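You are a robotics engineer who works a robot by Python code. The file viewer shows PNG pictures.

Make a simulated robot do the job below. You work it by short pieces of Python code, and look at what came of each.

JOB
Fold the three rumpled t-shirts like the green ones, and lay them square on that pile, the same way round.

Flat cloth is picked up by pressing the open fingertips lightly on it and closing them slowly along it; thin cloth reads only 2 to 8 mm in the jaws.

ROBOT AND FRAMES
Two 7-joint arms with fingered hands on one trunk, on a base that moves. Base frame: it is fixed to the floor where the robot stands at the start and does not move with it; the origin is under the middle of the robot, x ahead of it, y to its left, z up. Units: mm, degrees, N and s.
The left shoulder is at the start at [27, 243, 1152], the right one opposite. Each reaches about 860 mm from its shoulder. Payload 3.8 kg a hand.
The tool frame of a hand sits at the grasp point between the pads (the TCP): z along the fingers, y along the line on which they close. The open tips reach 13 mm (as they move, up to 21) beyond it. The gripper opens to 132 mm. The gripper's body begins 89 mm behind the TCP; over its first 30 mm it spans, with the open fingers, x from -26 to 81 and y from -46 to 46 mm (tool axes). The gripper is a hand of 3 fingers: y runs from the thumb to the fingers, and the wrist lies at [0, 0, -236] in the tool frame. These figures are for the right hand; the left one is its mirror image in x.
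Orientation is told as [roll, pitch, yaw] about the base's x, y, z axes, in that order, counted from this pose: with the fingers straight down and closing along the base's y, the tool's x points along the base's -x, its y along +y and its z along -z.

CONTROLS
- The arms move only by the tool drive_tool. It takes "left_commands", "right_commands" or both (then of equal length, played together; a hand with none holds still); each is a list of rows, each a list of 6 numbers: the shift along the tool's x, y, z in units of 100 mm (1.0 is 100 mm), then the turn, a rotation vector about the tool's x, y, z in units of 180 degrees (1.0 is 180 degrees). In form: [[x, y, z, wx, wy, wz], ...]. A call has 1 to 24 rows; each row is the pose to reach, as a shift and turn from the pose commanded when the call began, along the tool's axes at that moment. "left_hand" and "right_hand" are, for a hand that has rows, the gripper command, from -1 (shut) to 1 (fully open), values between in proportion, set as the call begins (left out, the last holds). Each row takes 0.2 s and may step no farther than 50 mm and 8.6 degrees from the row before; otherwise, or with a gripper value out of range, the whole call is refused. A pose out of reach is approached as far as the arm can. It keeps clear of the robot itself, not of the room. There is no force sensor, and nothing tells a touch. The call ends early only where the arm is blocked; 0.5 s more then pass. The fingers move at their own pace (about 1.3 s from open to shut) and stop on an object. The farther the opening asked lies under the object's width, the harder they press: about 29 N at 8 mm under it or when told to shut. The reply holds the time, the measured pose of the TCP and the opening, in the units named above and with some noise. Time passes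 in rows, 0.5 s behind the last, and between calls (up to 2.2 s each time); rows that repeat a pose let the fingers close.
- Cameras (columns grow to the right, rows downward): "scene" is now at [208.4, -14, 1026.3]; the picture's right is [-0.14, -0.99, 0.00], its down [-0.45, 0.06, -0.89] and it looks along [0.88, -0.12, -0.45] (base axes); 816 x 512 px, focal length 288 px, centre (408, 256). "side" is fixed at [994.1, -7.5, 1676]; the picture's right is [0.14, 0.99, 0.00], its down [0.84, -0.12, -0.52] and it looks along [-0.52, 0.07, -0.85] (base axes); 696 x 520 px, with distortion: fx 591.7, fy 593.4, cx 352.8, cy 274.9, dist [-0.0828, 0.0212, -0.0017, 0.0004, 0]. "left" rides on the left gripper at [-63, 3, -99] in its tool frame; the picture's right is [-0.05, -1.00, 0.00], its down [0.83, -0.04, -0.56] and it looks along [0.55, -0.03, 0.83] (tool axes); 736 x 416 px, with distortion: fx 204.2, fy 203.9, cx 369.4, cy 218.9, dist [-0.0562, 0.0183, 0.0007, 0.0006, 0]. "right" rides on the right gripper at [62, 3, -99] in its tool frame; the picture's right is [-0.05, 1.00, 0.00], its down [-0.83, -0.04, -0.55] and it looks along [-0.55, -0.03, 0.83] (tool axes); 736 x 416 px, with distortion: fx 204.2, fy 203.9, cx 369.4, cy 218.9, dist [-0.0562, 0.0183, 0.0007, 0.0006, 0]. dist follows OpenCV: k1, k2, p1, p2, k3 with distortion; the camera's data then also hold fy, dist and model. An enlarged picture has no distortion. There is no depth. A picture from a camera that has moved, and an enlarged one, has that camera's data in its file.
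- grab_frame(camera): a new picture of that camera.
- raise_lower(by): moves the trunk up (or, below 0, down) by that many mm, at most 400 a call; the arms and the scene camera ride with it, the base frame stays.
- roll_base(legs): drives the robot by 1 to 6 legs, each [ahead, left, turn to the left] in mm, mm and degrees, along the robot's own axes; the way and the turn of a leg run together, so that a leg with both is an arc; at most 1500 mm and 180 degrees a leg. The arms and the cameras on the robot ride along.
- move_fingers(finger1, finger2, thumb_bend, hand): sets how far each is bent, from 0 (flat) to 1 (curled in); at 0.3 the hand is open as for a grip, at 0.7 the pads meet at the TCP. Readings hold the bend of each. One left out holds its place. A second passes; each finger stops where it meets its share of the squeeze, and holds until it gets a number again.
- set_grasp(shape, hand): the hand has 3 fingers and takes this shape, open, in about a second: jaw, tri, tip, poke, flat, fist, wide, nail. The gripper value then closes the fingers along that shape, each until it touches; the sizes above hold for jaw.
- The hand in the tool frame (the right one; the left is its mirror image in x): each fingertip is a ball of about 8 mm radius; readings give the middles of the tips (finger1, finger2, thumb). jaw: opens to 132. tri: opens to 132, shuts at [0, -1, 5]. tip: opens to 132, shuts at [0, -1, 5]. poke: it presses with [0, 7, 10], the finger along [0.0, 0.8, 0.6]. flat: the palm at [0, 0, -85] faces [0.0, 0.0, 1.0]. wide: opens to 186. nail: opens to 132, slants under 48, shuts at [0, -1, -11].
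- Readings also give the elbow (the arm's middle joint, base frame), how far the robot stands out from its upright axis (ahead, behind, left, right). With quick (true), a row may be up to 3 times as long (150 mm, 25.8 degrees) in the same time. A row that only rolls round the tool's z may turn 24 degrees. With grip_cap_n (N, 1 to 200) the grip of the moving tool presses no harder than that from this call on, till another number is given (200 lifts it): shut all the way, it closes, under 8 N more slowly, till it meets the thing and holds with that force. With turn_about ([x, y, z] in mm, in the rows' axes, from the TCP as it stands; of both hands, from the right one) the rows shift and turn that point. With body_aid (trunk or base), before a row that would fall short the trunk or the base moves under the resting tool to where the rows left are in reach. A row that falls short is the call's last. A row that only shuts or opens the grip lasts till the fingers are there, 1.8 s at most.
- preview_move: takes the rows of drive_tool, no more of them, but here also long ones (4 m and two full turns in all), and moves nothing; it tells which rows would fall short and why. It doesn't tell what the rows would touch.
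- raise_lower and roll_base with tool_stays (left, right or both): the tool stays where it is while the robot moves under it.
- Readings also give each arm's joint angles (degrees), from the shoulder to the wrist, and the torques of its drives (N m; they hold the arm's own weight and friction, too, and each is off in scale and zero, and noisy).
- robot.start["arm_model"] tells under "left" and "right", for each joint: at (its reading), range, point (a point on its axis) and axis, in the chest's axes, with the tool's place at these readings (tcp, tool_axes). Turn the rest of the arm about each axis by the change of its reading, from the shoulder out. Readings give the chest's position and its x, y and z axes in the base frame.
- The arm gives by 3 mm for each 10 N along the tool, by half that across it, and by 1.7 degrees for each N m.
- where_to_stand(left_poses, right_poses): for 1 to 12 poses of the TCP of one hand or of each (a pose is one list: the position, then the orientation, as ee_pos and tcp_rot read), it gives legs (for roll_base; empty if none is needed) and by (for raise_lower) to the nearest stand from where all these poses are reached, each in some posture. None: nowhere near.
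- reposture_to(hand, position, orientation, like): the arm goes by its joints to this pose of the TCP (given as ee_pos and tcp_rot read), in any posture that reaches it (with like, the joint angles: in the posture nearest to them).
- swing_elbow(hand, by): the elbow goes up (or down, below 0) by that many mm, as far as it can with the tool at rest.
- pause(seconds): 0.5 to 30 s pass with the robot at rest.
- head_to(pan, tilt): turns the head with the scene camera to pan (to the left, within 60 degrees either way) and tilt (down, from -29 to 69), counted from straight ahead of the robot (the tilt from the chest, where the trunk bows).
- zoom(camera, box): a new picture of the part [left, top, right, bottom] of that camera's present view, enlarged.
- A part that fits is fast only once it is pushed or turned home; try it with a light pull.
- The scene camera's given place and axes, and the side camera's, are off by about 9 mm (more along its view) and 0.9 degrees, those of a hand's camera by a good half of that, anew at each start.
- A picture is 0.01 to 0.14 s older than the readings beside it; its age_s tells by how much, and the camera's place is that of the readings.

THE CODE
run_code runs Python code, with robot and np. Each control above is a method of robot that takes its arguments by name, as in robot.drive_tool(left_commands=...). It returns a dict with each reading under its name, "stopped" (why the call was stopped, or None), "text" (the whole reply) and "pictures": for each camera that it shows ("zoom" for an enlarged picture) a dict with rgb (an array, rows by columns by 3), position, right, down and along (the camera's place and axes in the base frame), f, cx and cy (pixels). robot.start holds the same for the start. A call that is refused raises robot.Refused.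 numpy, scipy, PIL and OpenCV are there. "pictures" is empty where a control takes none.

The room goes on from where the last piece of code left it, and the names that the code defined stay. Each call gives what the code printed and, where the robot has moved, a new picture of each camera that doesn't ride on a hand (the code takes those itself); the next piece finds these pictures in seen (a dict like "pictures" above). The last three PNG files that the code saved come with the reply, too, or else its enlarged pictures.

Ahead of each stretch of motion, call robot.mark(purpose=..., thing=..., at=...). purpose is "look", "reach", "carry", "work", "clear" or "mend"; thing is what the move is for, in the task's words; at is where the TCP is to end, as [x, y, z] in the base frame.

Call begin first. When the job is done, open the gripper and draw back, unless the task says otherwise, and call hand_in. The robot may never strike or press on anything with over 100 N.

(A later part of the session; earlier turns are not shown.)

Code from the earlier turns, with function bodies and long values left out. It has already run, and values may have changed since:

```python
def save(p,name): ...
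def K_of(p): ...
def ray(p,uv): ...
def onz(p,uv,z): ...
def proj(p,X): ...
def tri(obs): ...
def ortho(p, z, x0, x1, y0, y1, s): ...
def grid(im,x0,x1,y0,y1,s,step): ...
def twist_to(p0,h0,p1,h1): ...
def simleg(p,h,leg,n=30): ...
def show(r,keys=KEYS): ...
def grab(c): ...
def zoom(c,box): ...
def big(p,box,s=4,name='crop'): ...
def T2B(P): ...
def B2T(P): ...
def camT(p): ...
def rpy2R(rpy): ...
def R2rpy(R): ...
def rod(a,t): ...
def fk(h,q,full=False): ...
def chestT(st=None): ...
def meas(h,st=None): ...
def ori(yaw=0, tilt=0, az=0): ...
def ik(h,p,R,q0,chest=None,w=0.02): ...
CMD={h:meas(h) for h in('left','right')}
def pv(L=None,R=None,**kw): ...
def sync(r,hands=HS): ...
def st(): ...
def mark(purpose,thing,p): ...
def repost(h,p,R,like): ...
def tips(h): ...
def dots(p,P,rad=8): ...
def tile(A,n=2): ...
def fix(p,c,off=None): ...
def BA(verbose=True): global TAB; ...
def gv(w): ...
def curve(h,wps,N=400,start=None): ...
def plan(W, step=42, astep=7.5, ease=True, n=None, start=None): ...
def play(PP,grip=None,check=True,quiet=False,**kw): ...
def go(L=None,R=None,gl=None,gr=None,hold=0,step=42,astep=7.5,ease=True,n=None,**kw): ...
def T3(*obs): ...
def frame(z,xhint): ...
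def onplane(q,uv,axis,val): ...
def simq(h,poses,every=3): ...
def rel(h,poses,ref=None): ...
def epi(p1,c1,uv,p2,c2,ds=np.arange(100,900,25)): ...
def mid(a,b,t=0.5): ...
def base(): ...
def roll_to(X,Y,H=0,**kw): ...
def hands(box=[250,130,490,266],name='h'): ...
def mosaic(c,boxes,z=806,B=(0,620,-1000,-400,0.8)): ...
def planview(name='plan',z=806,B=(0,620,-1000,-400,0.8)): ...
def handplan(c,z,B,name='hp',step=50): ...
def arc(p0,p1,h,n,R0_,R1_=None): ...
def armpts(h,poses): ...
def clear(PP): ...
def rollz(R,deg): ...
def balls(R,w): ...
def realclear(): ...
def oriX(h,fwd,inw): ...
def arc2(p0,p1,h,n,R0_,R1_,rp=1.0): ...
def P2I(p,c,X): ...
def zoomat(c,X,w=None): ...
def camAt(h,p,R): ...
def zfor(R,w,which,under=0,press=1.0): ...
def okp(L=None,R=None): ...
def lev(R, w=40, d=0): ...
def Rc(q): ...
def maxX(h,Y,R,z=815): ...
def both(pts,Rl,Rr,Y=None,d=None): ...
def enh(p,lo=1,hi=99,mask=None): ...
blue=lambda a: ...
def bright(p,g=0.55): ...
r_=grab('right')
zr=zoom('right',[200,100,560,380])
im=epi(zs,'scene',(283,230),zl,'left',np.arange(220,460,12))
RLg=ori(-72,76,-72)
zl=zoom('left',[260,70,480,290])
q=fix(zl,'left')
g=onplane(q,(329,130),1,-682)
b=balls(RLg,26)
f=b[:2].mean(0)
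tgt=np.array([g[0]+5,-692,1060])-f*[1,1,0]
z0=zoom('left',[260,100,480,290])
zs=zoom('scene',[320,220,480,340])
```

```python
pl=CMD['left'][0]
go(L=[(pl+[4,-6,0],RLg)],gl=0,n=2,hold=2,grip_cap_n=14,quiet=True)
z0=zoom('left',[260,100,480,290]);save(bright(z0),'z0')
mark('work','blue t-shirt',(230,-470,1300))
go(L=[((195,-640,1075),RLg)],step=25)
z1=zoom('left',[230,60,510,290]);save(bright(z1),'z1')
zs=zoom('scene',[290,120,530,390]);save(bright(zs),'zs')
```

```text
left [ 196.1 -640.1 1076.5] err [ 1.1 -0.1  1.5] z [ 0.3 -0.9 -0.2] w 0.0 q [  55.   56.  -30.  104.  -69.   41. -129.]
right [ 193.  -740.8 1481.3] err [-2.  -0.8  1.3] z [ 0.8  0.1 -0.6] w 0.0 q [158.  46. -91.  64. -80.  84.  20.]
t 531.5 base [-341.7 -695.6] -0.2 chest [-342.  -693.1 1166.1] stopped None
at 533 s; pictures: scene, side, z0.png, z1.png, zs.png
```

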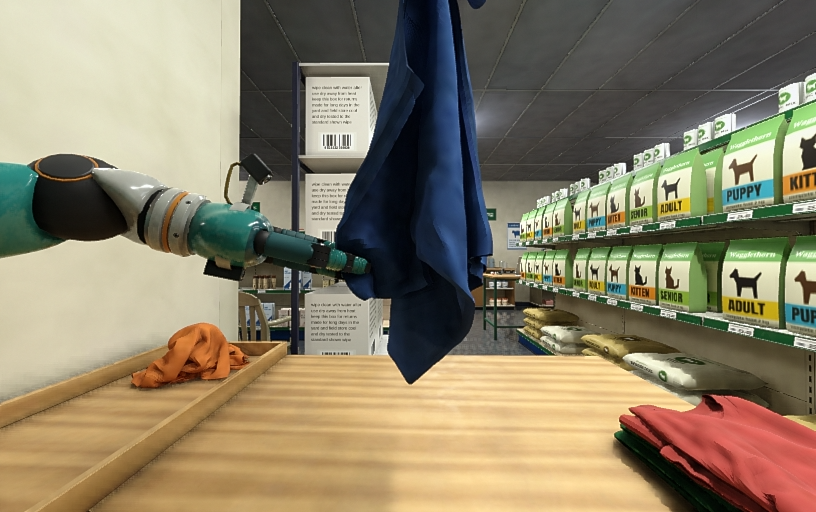

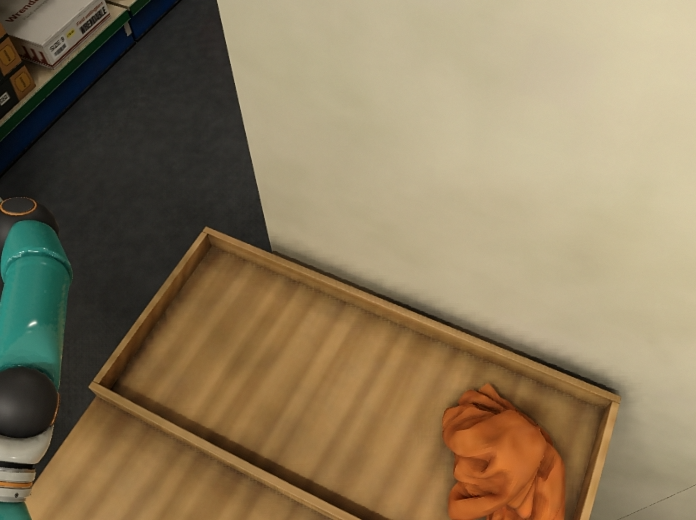

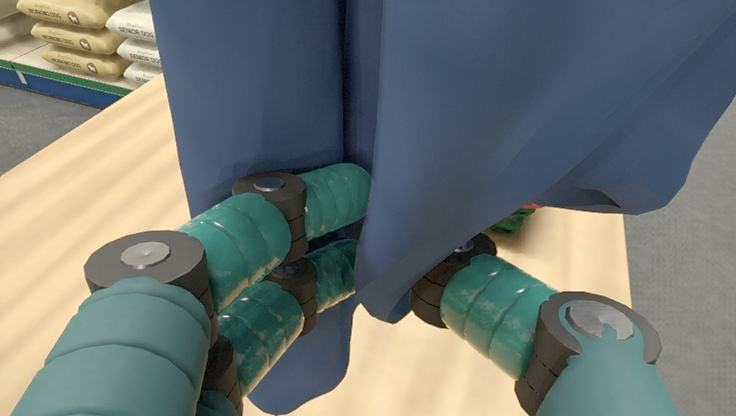

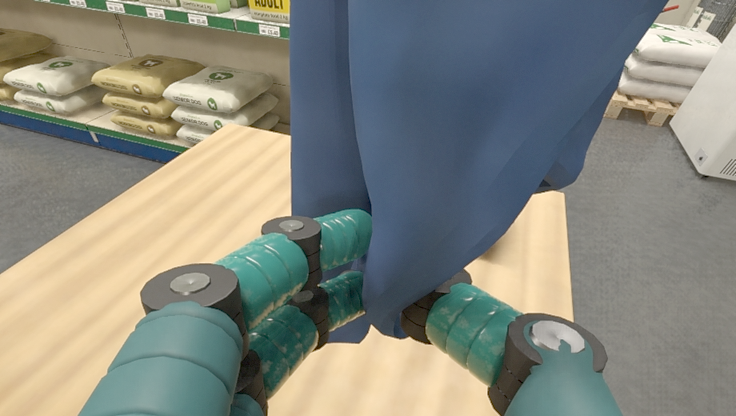

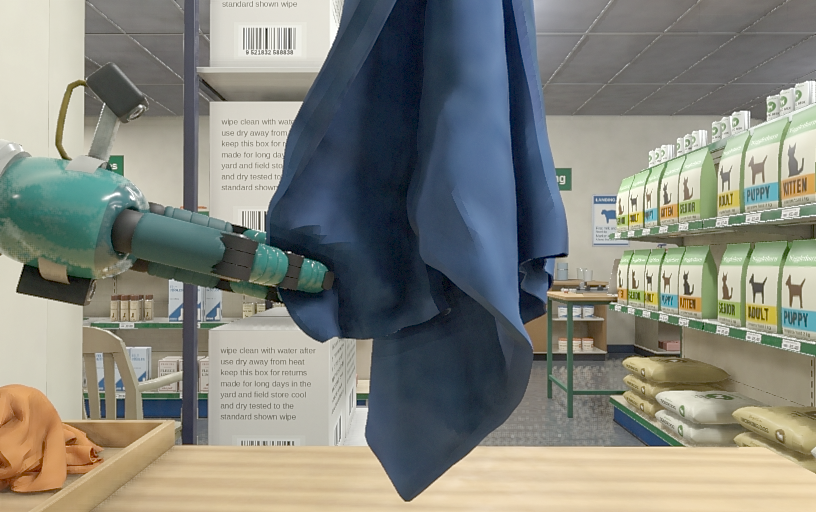

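```python
pl,Rl=CMD['left'];pr,Rr=CMD['right']
RSl=ori(-90,42,-12);RSr=ori(90,42,12)
Ls=[((215,-540,1170),mid(Rl,RSl,.5)),((245,-468,1290),RSl)]
Rs=[((215,-835,1420),mid(Rr,RSr,.5)),((245,-882,1290),RSr)]
PP=plan({'left':Ls,'right':Rs},step=32);print([int(np.linalg.norm(a[0]-b[0])) for a,b in zip(PP['left'],PP['right'])]);simq('left',PP['left'],6);simq('right',PP['right'],6)
play(PP)
robot.pause(seconds=0.5)
s=grab('scene');zs=zoom('scene',[180,20,620,420]);save(bright(zs,.7),'zs')
l=grab('left');r_=grab('right')
save({'rgb':np.vstack([l['rgb'],r_['rgb']])},'lr')
```

```text
[412, 403, 396, 391, 387, 385, 385, 388, 395, 406, 414]
l 0 [  57.   59.  -30.  104.  -70.   42. -128.] 0
l 6 [  89.   73.  -39.  100.  -85.   73. -123.] 0
l 10 [ 109.   70.  -48.   90.  -97.   90. -134.] 0
r 0 [158.  47. -92.  64. -79.  84.  21.] 0
r 6 [151.  64. -96.  80. -76.  77.  37.] 0
r 10 [ 143.   71. -100.   90.  -77.   67.   50.] 0
left [ 246.5 -468.1 1291.8] err [ 1.5 -0.1  1.8] z [ 0.7 -0.1 -0.7] w 0.0 q [ 107.   68.  -45.   90.  -99.   92. -134.]
right [ 244.5 -882.4 1290.7] err [-0.5 -0.4  0.7] z [ 0.7  0.1 -0.7] w 0.0 q [140.  72. -95.  91. -79.  68.  50.]
t 536.3 base [-341.7 -695.6] -0.2 chest [-342.  -693.1 1166.1] stopped None
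at 538 s; pictures: scene, side, zs.png, lr.png
```

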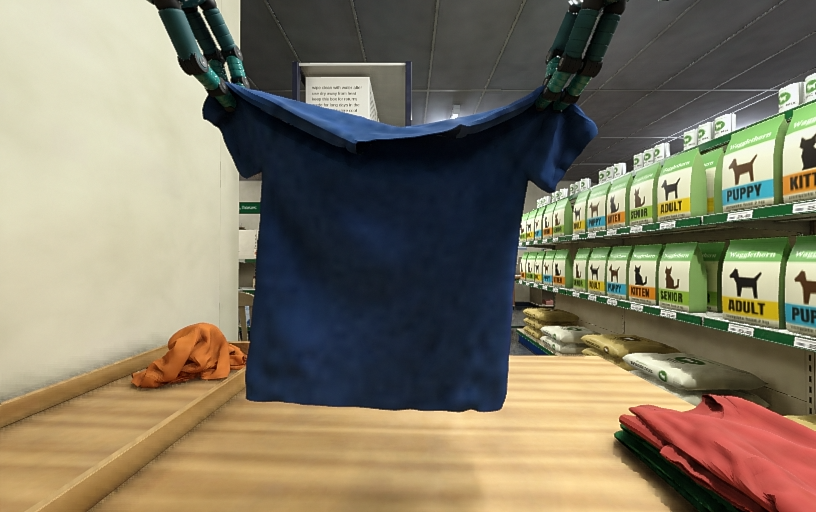

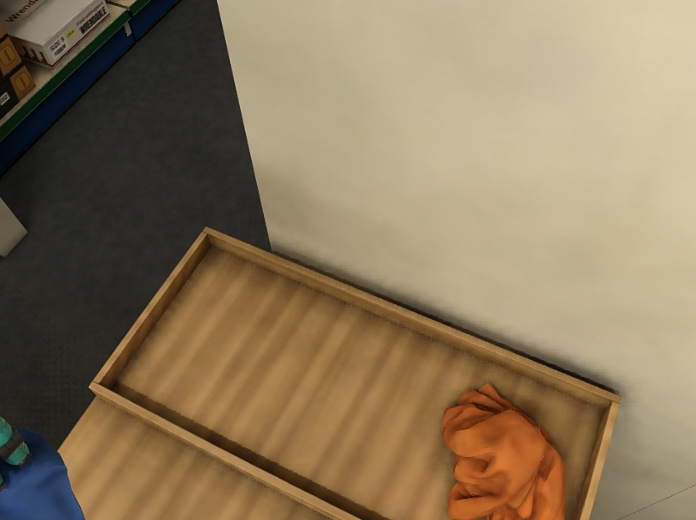

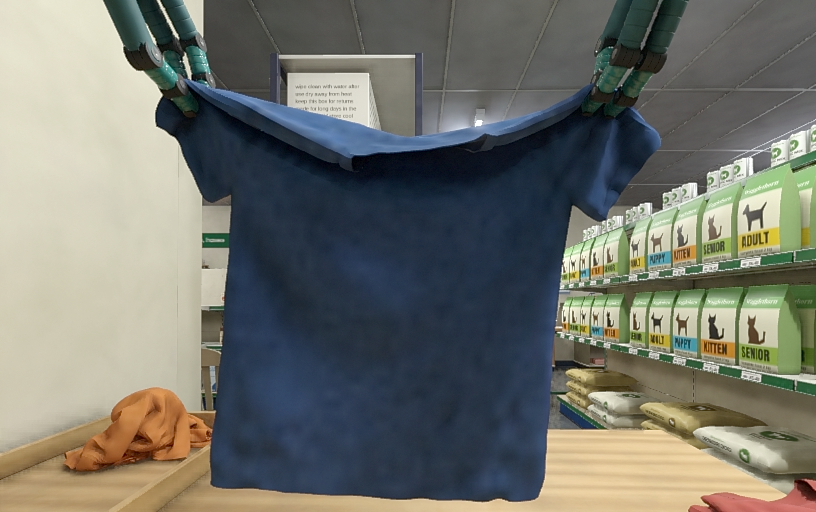

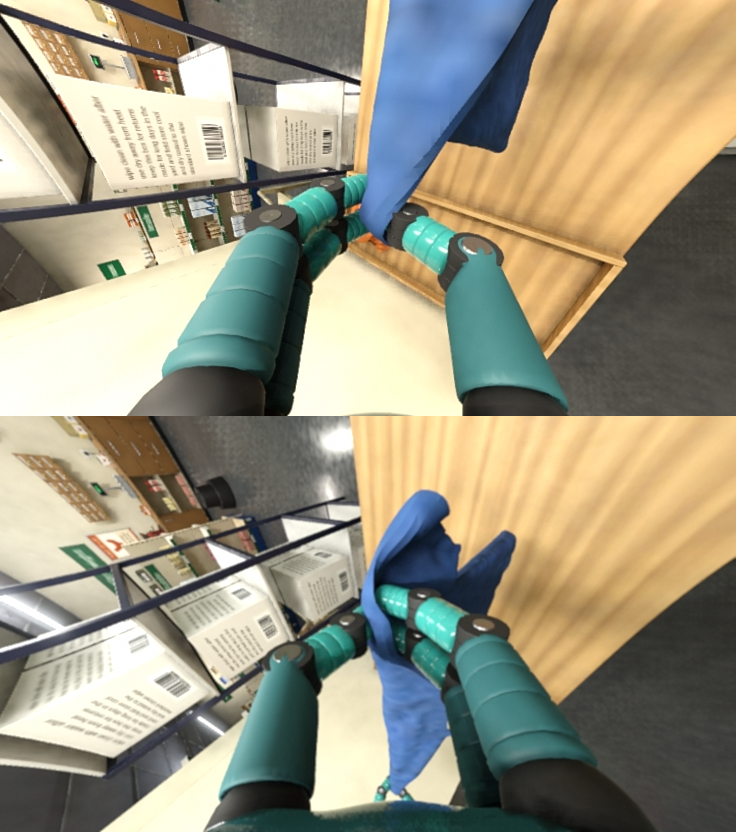

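```python
r=robot.head_to(pan=0,tilt=48);sync(r,())
RTl=ori(-90,12,-20);RTr=ori(90,12,20)
pts=[(320,1235),(325,1190),(275,1128),(190,1050),(100,978),(25,928),(-5,900)]
ts=[0,0,.1,.35,.65,.9,1]
W=both(pts,[mid(RSl,RTl,t) for t in ts],[mid(RSr,RTr,t) for t in ts],Y=-675,d=210)
mark('work','blue t-shirt',(-5,-465,900))
go(**W,step=34)
zs=zoom('scene',[150,60,670,420]);save(bright(zs,.7),'zs')
l=grab('left');r_=grab('right')
save({'rgb':np.vstack([l['rgb'],r_['rgb']])},'lr')
```

```text
left [  -2.2 -465.8  901.3] err [ 2.8 -0.8  1.3] z [ 0.2 -0.1 -1. ] w 0.0 q [  65.   83.  -58.  143. -107.   77. -102.]
right [  -6.1 -884.9  900.4] err [-1.1  0.1  0.4] z [ 0.2  0.1 -1. ] w 0.0 q [ 114.   75. -114.  143. -110.   56.   95.]
t 543.4 base [-341.7 -695.6] -0.2 chest [-341.6 -693.1 1165.5] stopped None
at 544 s; pictures: scene, side, zs.png, lr.png
```

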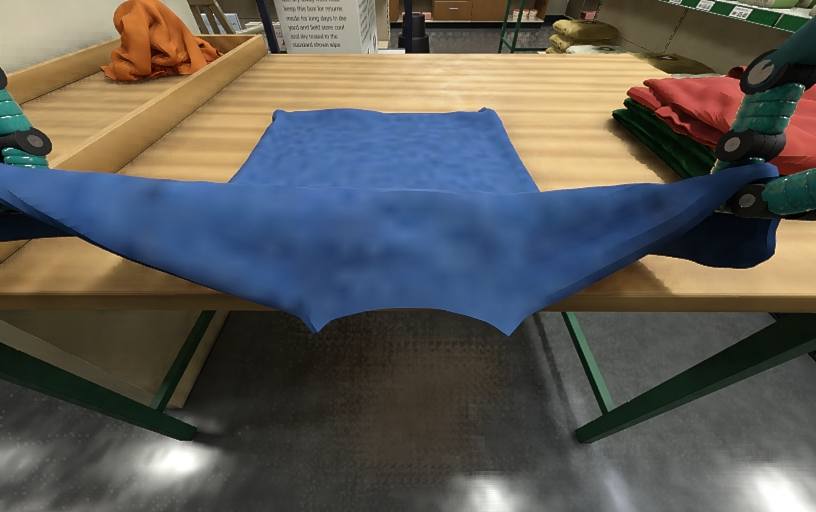

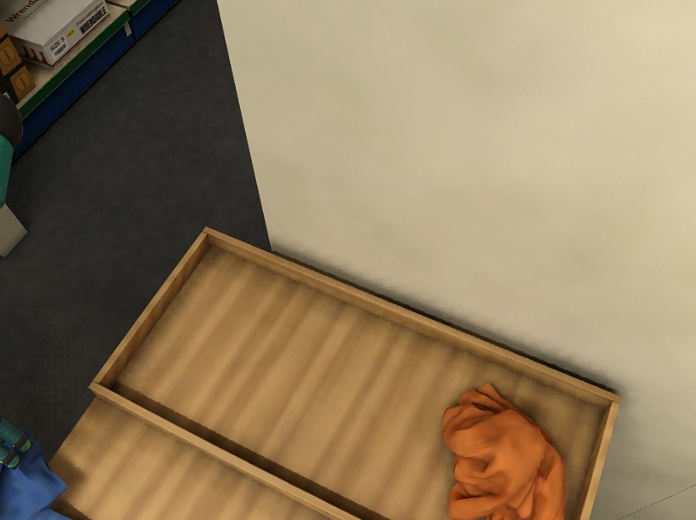

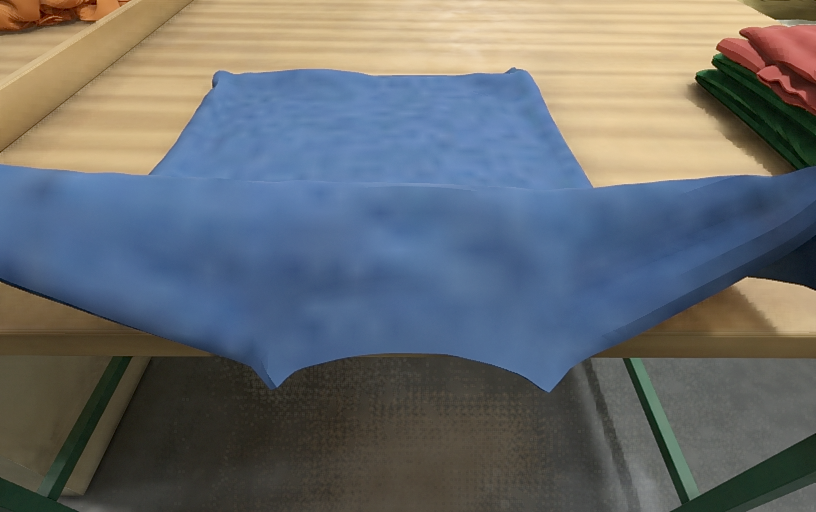

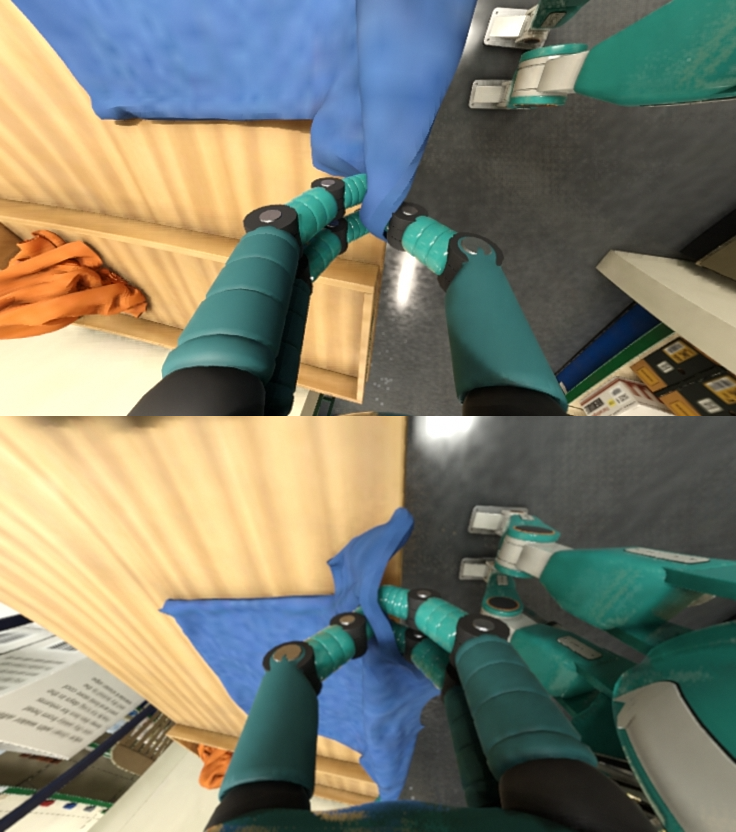

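```python
RUl=ori(-90,16,-15);RUr=ori(90,16,15)
go(L=[((8,-465,866),RTl),((42,-465,830),RUl)],R=[((0,-885,866),RTr),((24,-885,830),RUr)],step=20,quiet=True)
zs=grab('scene');save(zs,'zs')
pl=CMD['left'][0];pr=CMD['right'][0]
mark('clear','blue t-shirt',pl+[10,10,60])
go(L=[(pl+[0,0,1],RUl)],R=[(pr+[0,0,1],RUr)],gl=40,gr=40,n=1,hold=2,quiet=True)
go(L=[(pl+[0,3,30],RUl),(pl+[15,0,70],RUl)],R=[(pr+[0,-3,30],RUr),(pr+[15,0,70],RUr)],step=26)
planview(B=(-60,520,-1000,-350,0.9))
l=grab('left');r_=grab('right')
save({'rgb':np.vstack([l['rgb'],r_['rgb']])},'lr')
```

```text
left [  56.7 -465.7  901. ] err [-0.3 -0.7  1. ] z [ 0.3 -0.1 -1. ] w 40.2 q [  65.   78.  -58.  134. -111.   76. -107.]
right [  38.2 -884.6  898.8] err [-0.8  0.4 -1.2] z [ 0.3  0.1 -1. ] w 40.2 q [ 112.   73. -113.  137. -112.   55.   93.]
t 549.1 base [-341.7 -695.6] -0.2 chest [-343.2 -694.1 1168. ] stopped None
at 550 s; pictures: scene, side, zs.png, plan.png, lr.png
```

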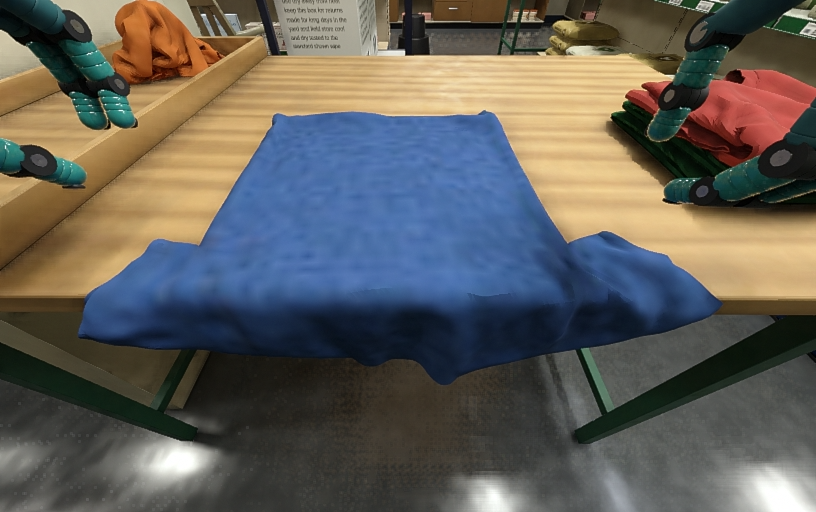

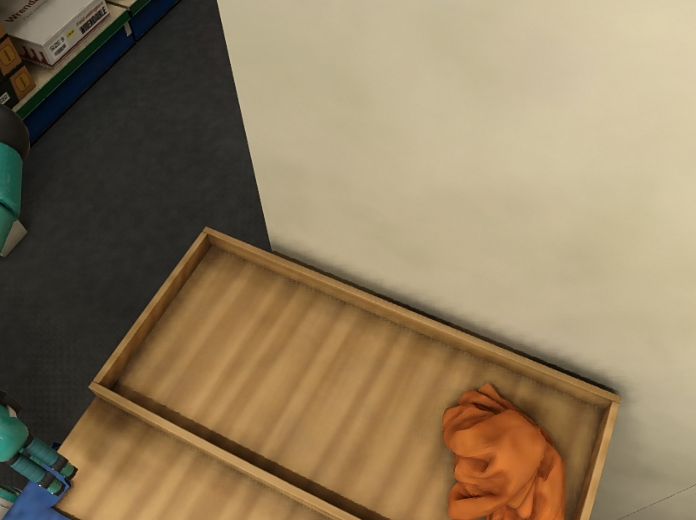

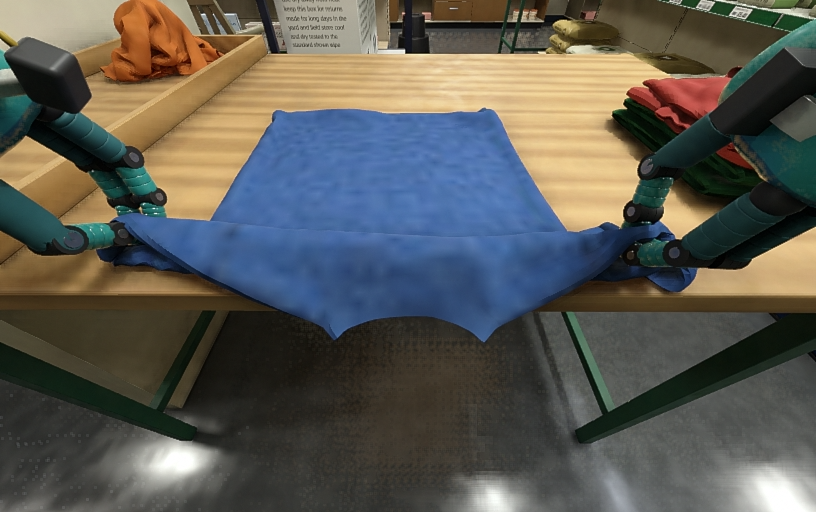

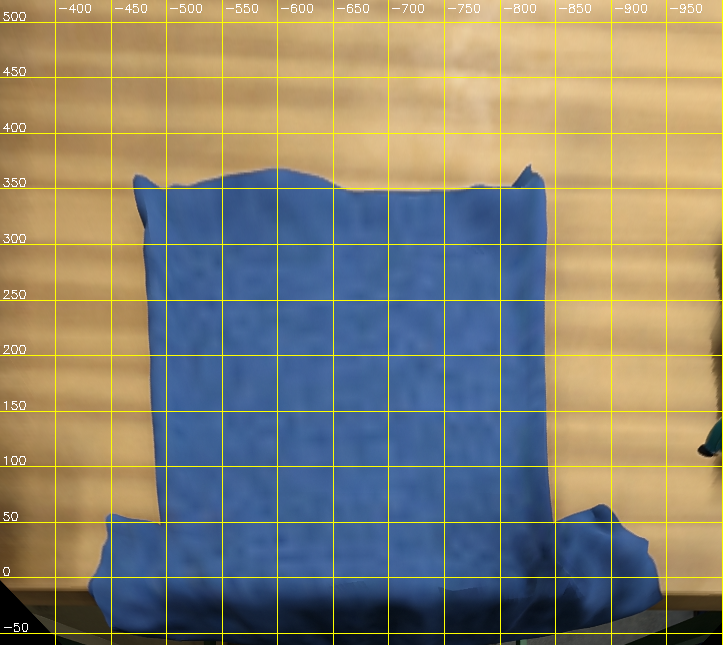

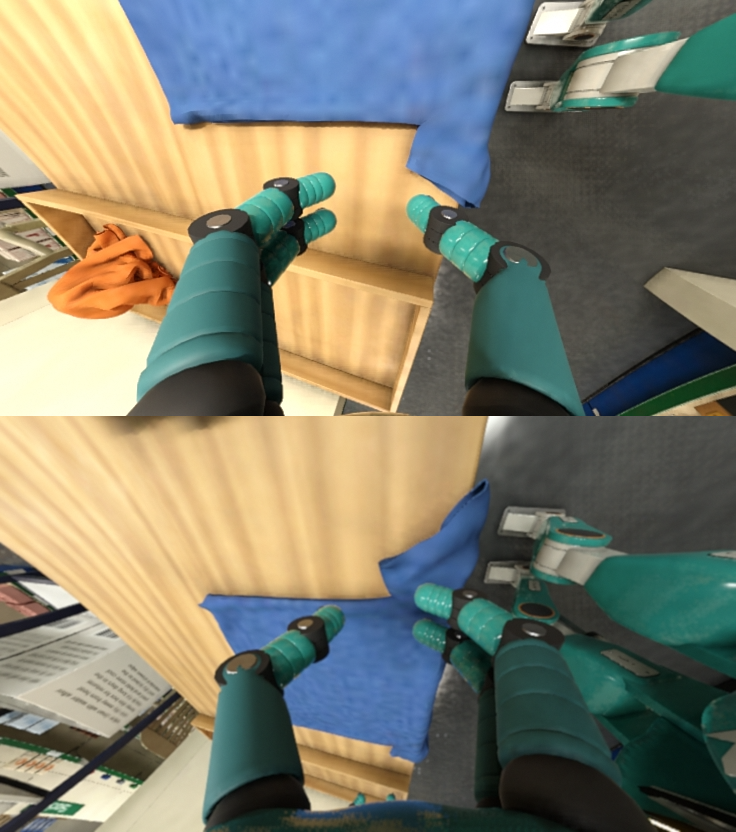

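```python
mark('reach','hem of the blue t-shirt',(330,-815,817))
roll_to(-252,-675,0)
pl,Rl=CMD['left'];pr,Rr=CMD['right']
RHr=lev(ori(180,30,0),34,0);RDl=ori(-70,25,-5)
print(balls(RHr,34).round(1),balls(RDl,20).round(1))
Ls=[((230,-480,890),mid(Rl,RDl,.6)),((318,-512,858),RDl)]
Rs=[((220,-850,890),mid(Rr,RHr,.65)),((312,-822,858),RHr)]
go(L=Ls,R=Rs,gl=20,gr=35,astep=8.2)
a=handplan('left',806,(260,400,-580,-440,0.3),None,20)
b=handplan('right',806,(260,400,-890,-750,0.3),None,20)
save({'rgb':np.hstack([a,b])},'a')
l=grab('left');r_=grab('right')
save({'rgb':np.vstack([l['rgb'],r_['rgb']])},'lr')
```

```text
[]
left [ 149.  -441.8  901.4] err [0. 0. 0.] z [ 0.3 -0.1 -1. ] w 40.2 q [  65.   78.  -58.  133. -111.   76. -107.]
right [ 132.1 -863.1  898.3] err [0. 0. 0.] z [ 0.3  0.1 -1. ] w 40.2 q [ 112.   73. -113.  137. -112.   54.   93.]
t 552.0 base [-250.2 -672.9] 0.4 chest [-250.2 -672.8 1168.2] stopped None
[[ 18.1 -21.    4.7]
 [ -1.9 -27.3  -6.9]
 [ -3.8  25.1  -6.8]] [[ 13.9  17.3   0.2]
 [ 21.1  -5.1   4.5]
 [-14.6  -6.8 -10.9]]
left [ 320.2 -511.6  859.4] err [2.2 0.4 1.4] z [ 0.4 -0.  -0.9] w 19.9 q [  72.   51.  -62.   99. -126.   74.  -96.]
right [ 311.8 -821.4  860.9] err [-0.2  0.6  2.9] z [ 0.5  0.  -0.9] w 34.7 q [ 115.   47. -125.  104. -121.   42.   -4.]
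t 555.7 base [-249.9 -672.8] 0.4 chest [-250.4 -672.9 1167.9] stopped None
at 556 s; pictures: scene, side, a.png, lr.png
```

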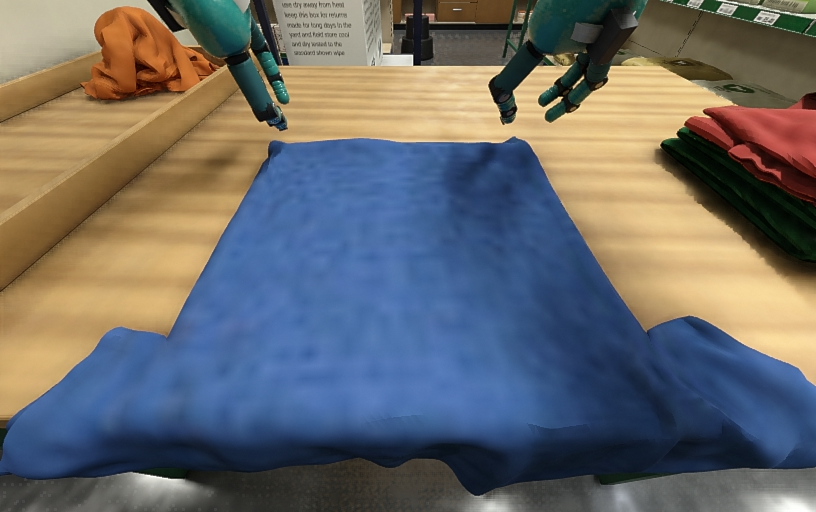

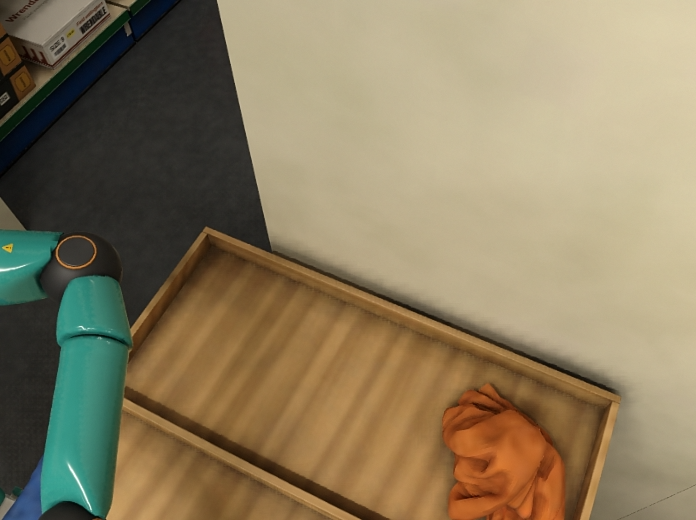

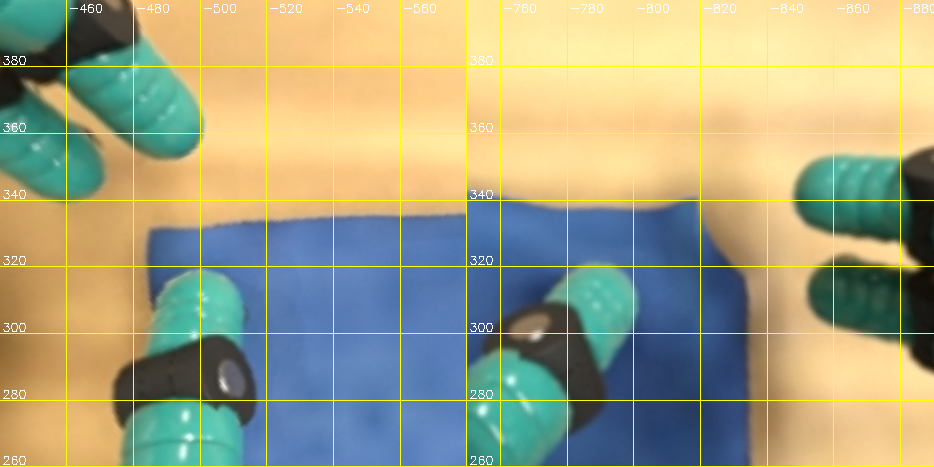

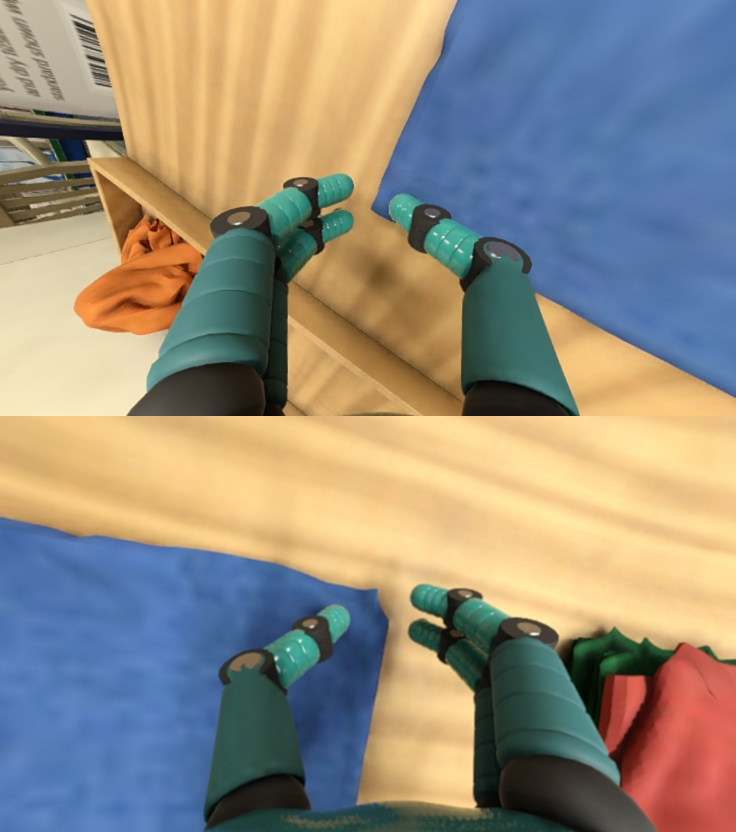

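```python
RDl=lev(ori(-20,26,-10),20,0);print(balls(RDl,20).round(1))
zl=zfor(RDl,20,'all',under=1.5,press=0);zr=zfor(RHr,35,'all',under=0.5,press=0);print(zl,zr)
go(L=[((312,-518,838),mid(CMD['left'][1],RDl,.7)),((308,-520,zl),RDl)],R=[((314,-818,838),RHr),((315,-817,zr),RHr)],step=20,quiet=True)
go(R=[((315,-808,zfor(RHr,0,'all',press=0)),RHr)],gr=0,n=3,hold=3,grip_cap_n=7)
hands(name='h0')
RHr2=lev(ori(180,39,0),34,0);RDl2=lev(ori(-15,38,-5),20,0)
mark('work','blue t-shirt',(466,-820,825))
zl2=zfor(RDl2,20,'all',under=1.5,press=0)
go(L=[((385,-526,(zl+zl2)/2),mid(RDl,RDl2,.5))],R=[((390,-814,826),mid(RHr,RHr2,.5))],gr=0,step=18,grip_cap_n=12)
hands()
planview(B=(-60,560,-1000,-350,0.9))
```

```text
[[  1.6  21.1  -6.6]
 [ 20.    9.2   3.2]
 [ -7.4 -16.7  -6.6]]
816.5800413964745 815.8934539627462
left [ 307.3 -520.5  818.7] err [-0.7 -0.5  2.1] z [ 0.4 -0.1 -0.9] w 17.3 q [  62.   47.  -56.   99. -134.   73.  -59.]
right [ 313.  -807.7  820.3] err [-2.   0.3  2.7] z [ 0.5 -0.  -0.9] w 0.0 q [ 109.   43. -123.  100. -126.   42.   -0.]
t 559.4 base [-249.9 -672.8] 0.4 chest [-252.9 -672.  1168.4] stopped None
left [ 382.9 -528.5  820. ] err [-2.1 -2.5  3.1] z [ 0.5 -0.1 -0.8] w 19.2 q [  66.   41.  -56.   83. -138.   65.  -62.]
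right [ 388.  -813.4  826.3] err [-2.   0.6  0.3] z [ 0.6 -0.  -0.8] w 0.0 q [ 107.   39. -123.   84. -120.   36.  -10.]
t 561.0 base [-249.9 -672.8] 0.4 chest [-253.3 -672.1 1169.7] stopped None
at 561 s; pictures: scene, side, h0.png, h.png, plan.png
```

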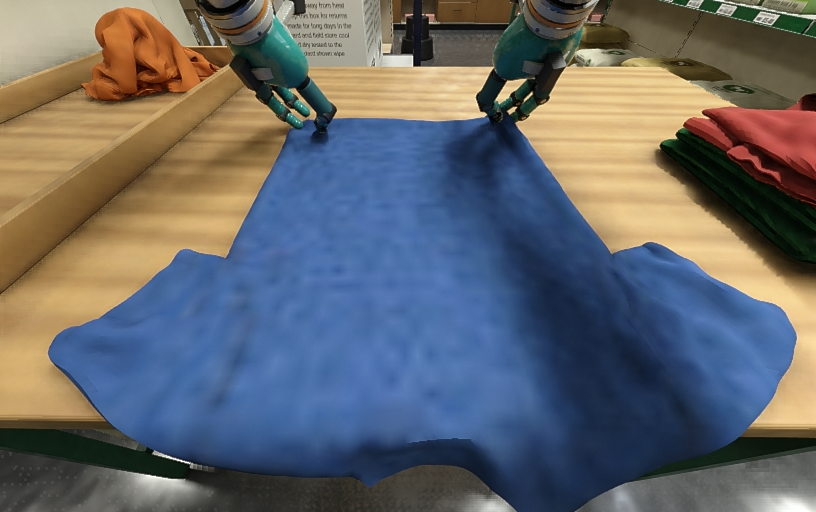

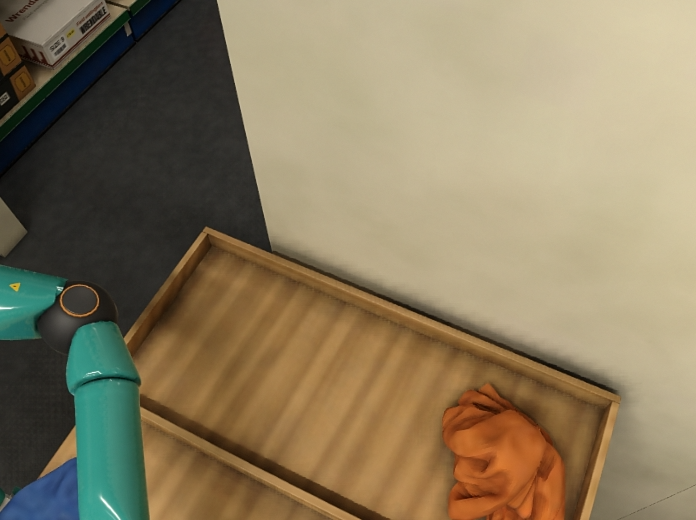

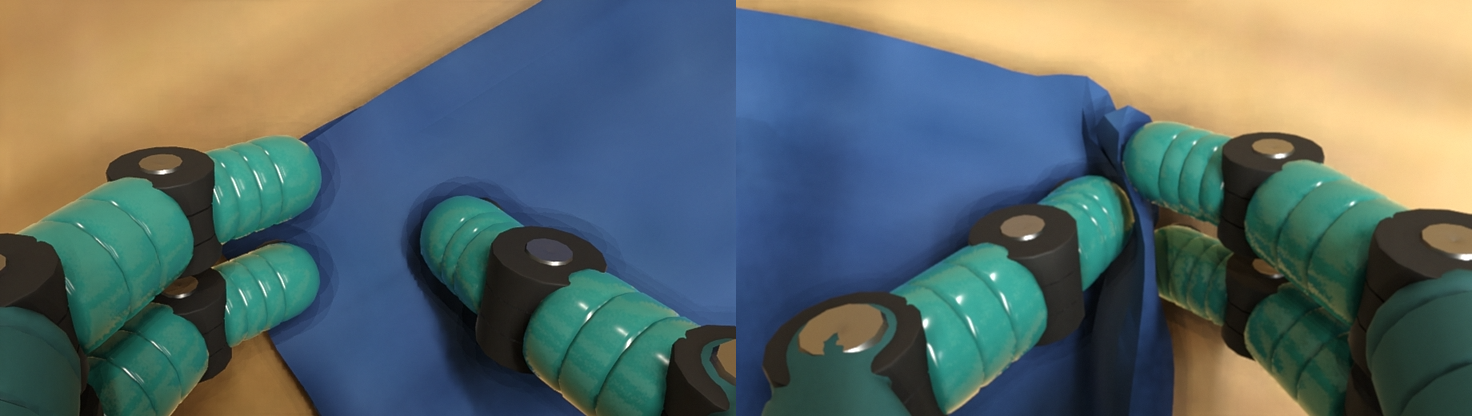

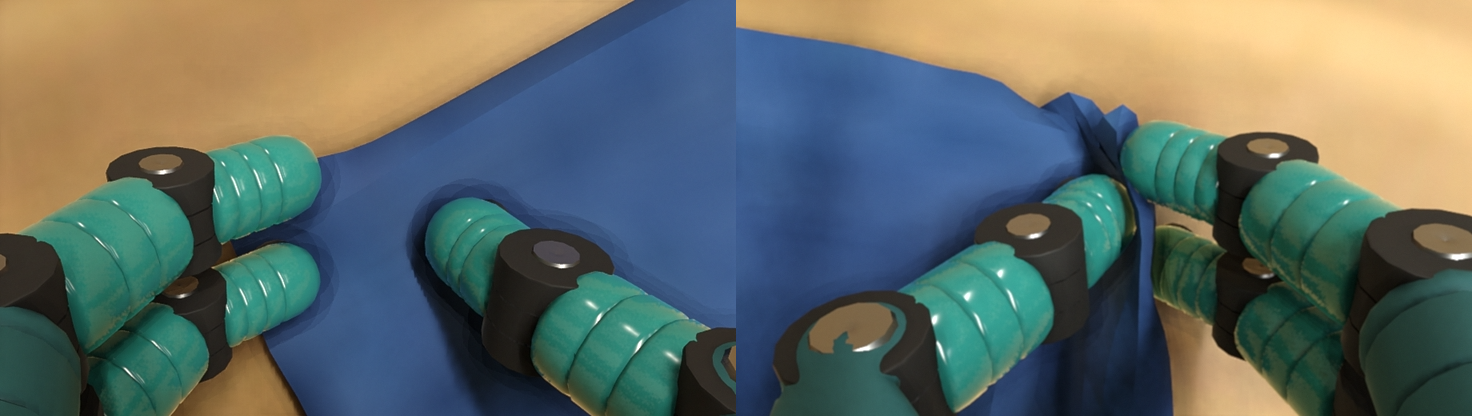

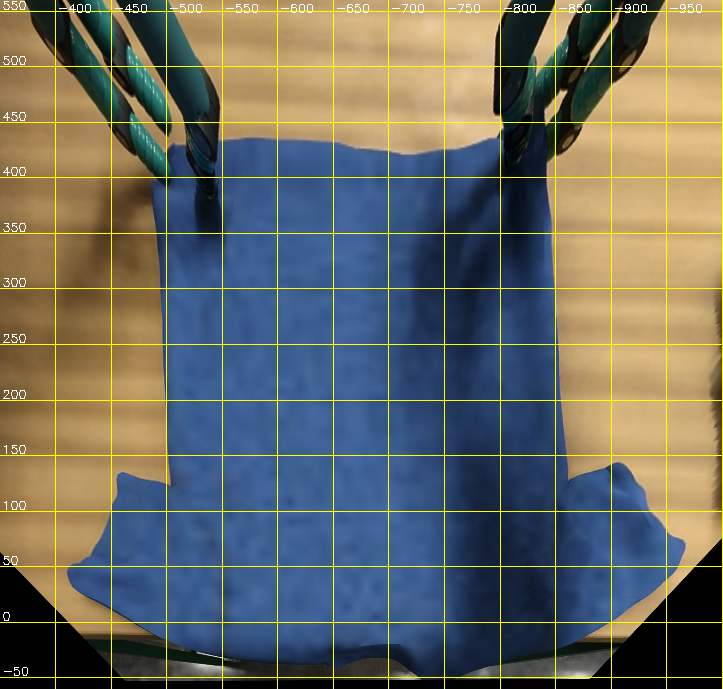

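```python
go(L=[((457,-539,zl2),RDl2)],R=[((461,-826,826),RHr2)],step=18)
planview(B=(-60,560,-1000,-350,0.9))
r=zoom('scene',[200,330,640,512]);save(r,'z')
```

```text
left [ 454.8 -540.2  819.8] err [-2.2 -1.2  2.6] z [ 0.6 -0.1 -0.8] w 18.9 q [  71.   32.  -56.   64. -141.   56.  -64.]
right [ 458.5 -826.1  828.4] err [-2.5 -0.1  2.4] z [ 0.6 -0.  -0.8] w 0.0 q [ 104.   34. -123.   66. -113.   29.  -21.]
t 562.9 base [-249.9 -672.8] 0.4 chest [-252.5 -673.  1168.5] stopped None
at 563 s; pictures: scene, side, plan.png, z.png
```

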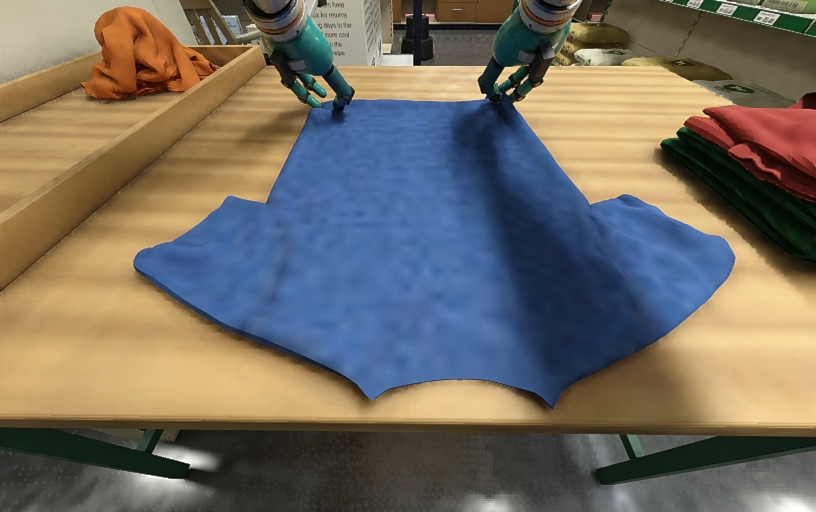

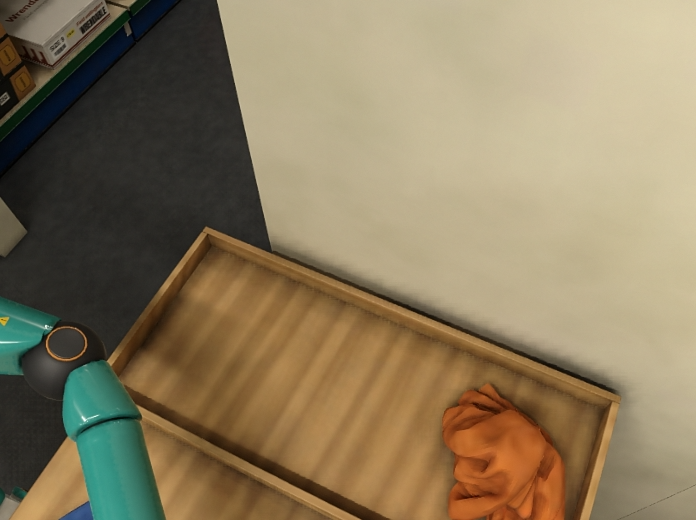

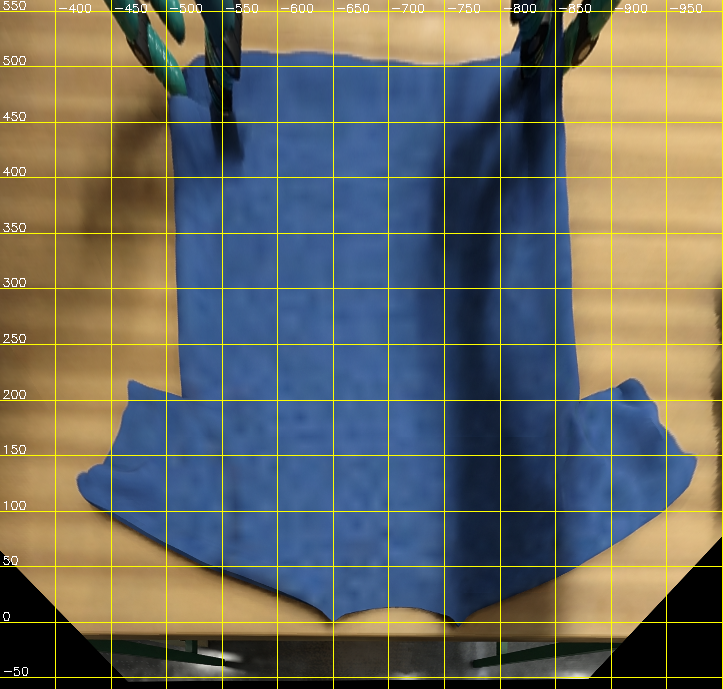

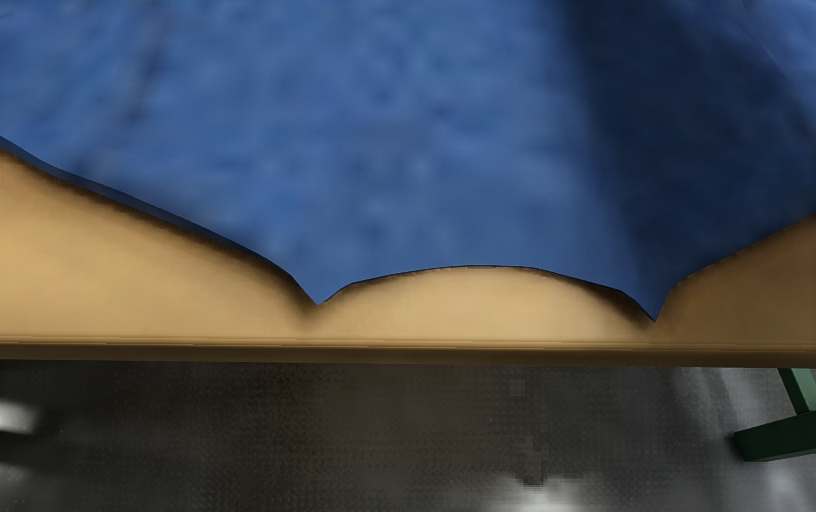

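```python
go(L=[((461,-559,zl2),RDl2)],R=[((465,-846,826),RHr2)],n=2,quiet=True)
pl,Rl=CMD['left']
Rsl=lev(ori(-40,35,-42),42,2);print(balls(Rsl,42).round(1))
W=[((452,-559,850),Rl),((330,-660,900),mid(Rl,Rsl,.55)),((170,-840,875),Rsl),((100,-915,858),Rsl)]
PP=plan({'left':W});PP['right']=[CMD['right']]*len(PP['left']);clear(PP)
print(okp(L=PP['left']+[(np.array([112,-945,816.]),Rsl)]))
planview(B=(-60,560,-1000,-350,0.9))
```

```text
[[ 20.8  23.2  -6.1]
 [ 30.5   5.6   7.1]
 [-22.6 -18.4  -8. ]]
arm axis distance [249, 248, 237, 218, 190, 164, 141, 126, 117, 114, 117, 130, 146, 167, 179]
True
at 564 s; pictures: scene, side, plan.png
```

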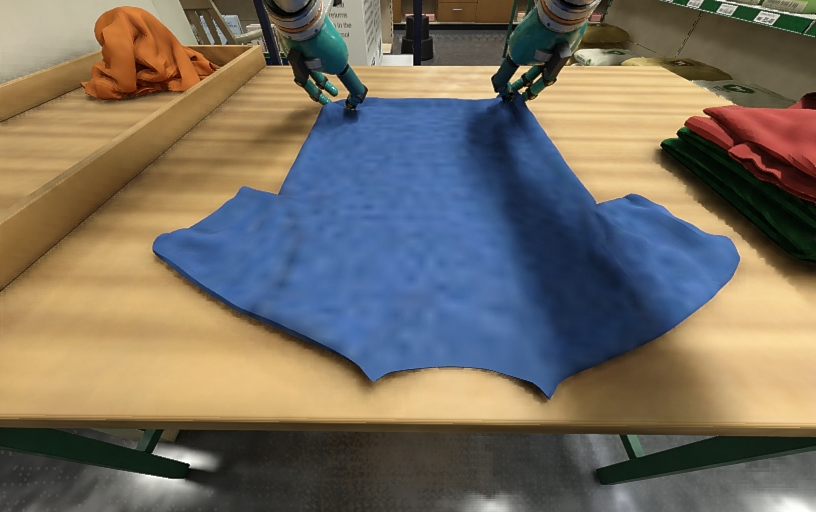

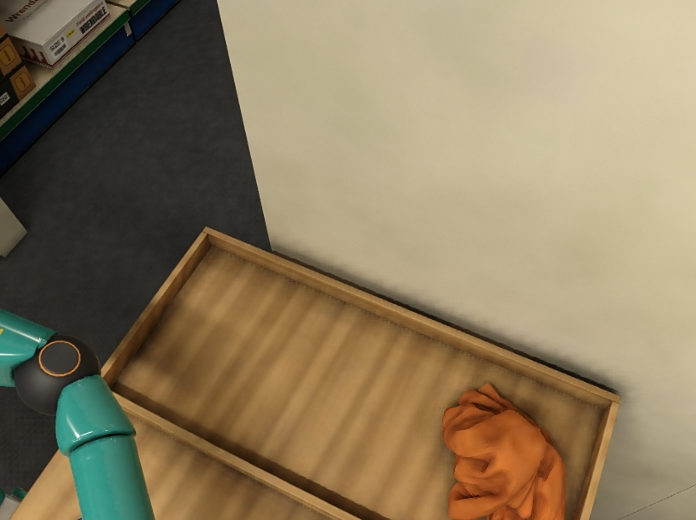

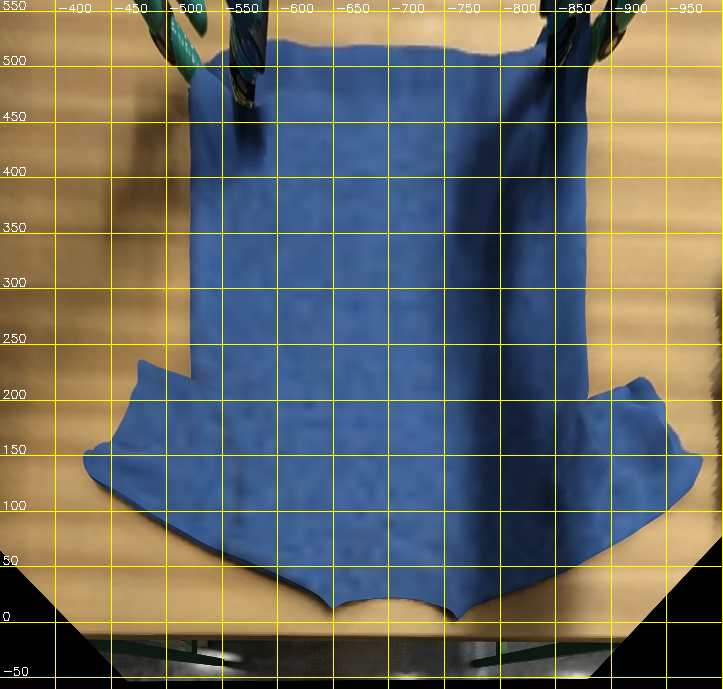

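```python
mark('reach','right sleeve of the blue t-shirt',(118,-940,817))
W=[((452,-559,850),Rl),((310,-655,895),mid(Rl,Rsl,.6)),((160,-840,872),Rsl),((100,-922,856),Rsl)]
go(L=W,gl=42)
l=grab('left');save(l,'l')
handplan('left',808,(20,260,-1040,-820,0.4),'hp',20)
```

```text
left [  97.9 -920.9  855.2] err [-2.1  1.1 -0.8] z [ 0.4 -0.4 -0.8] w 42.0 q [  77.   -1.  -74.   95. -150.   82.  -41.]
right [ 462.9 -845.8  827. ] err [-2.1  0.2  1. ] z [ 0.6 -0.  -0.8] w 0.0 q [ 103.   36. -124.   66. -113.   28.  -23.]
t 567.3 base [-249.9 -672.8] 0.4 chest [-251.4 -672.8 1167.1] stopped None
at 567 s; pictures: scene, side, l.png, hp.png
```

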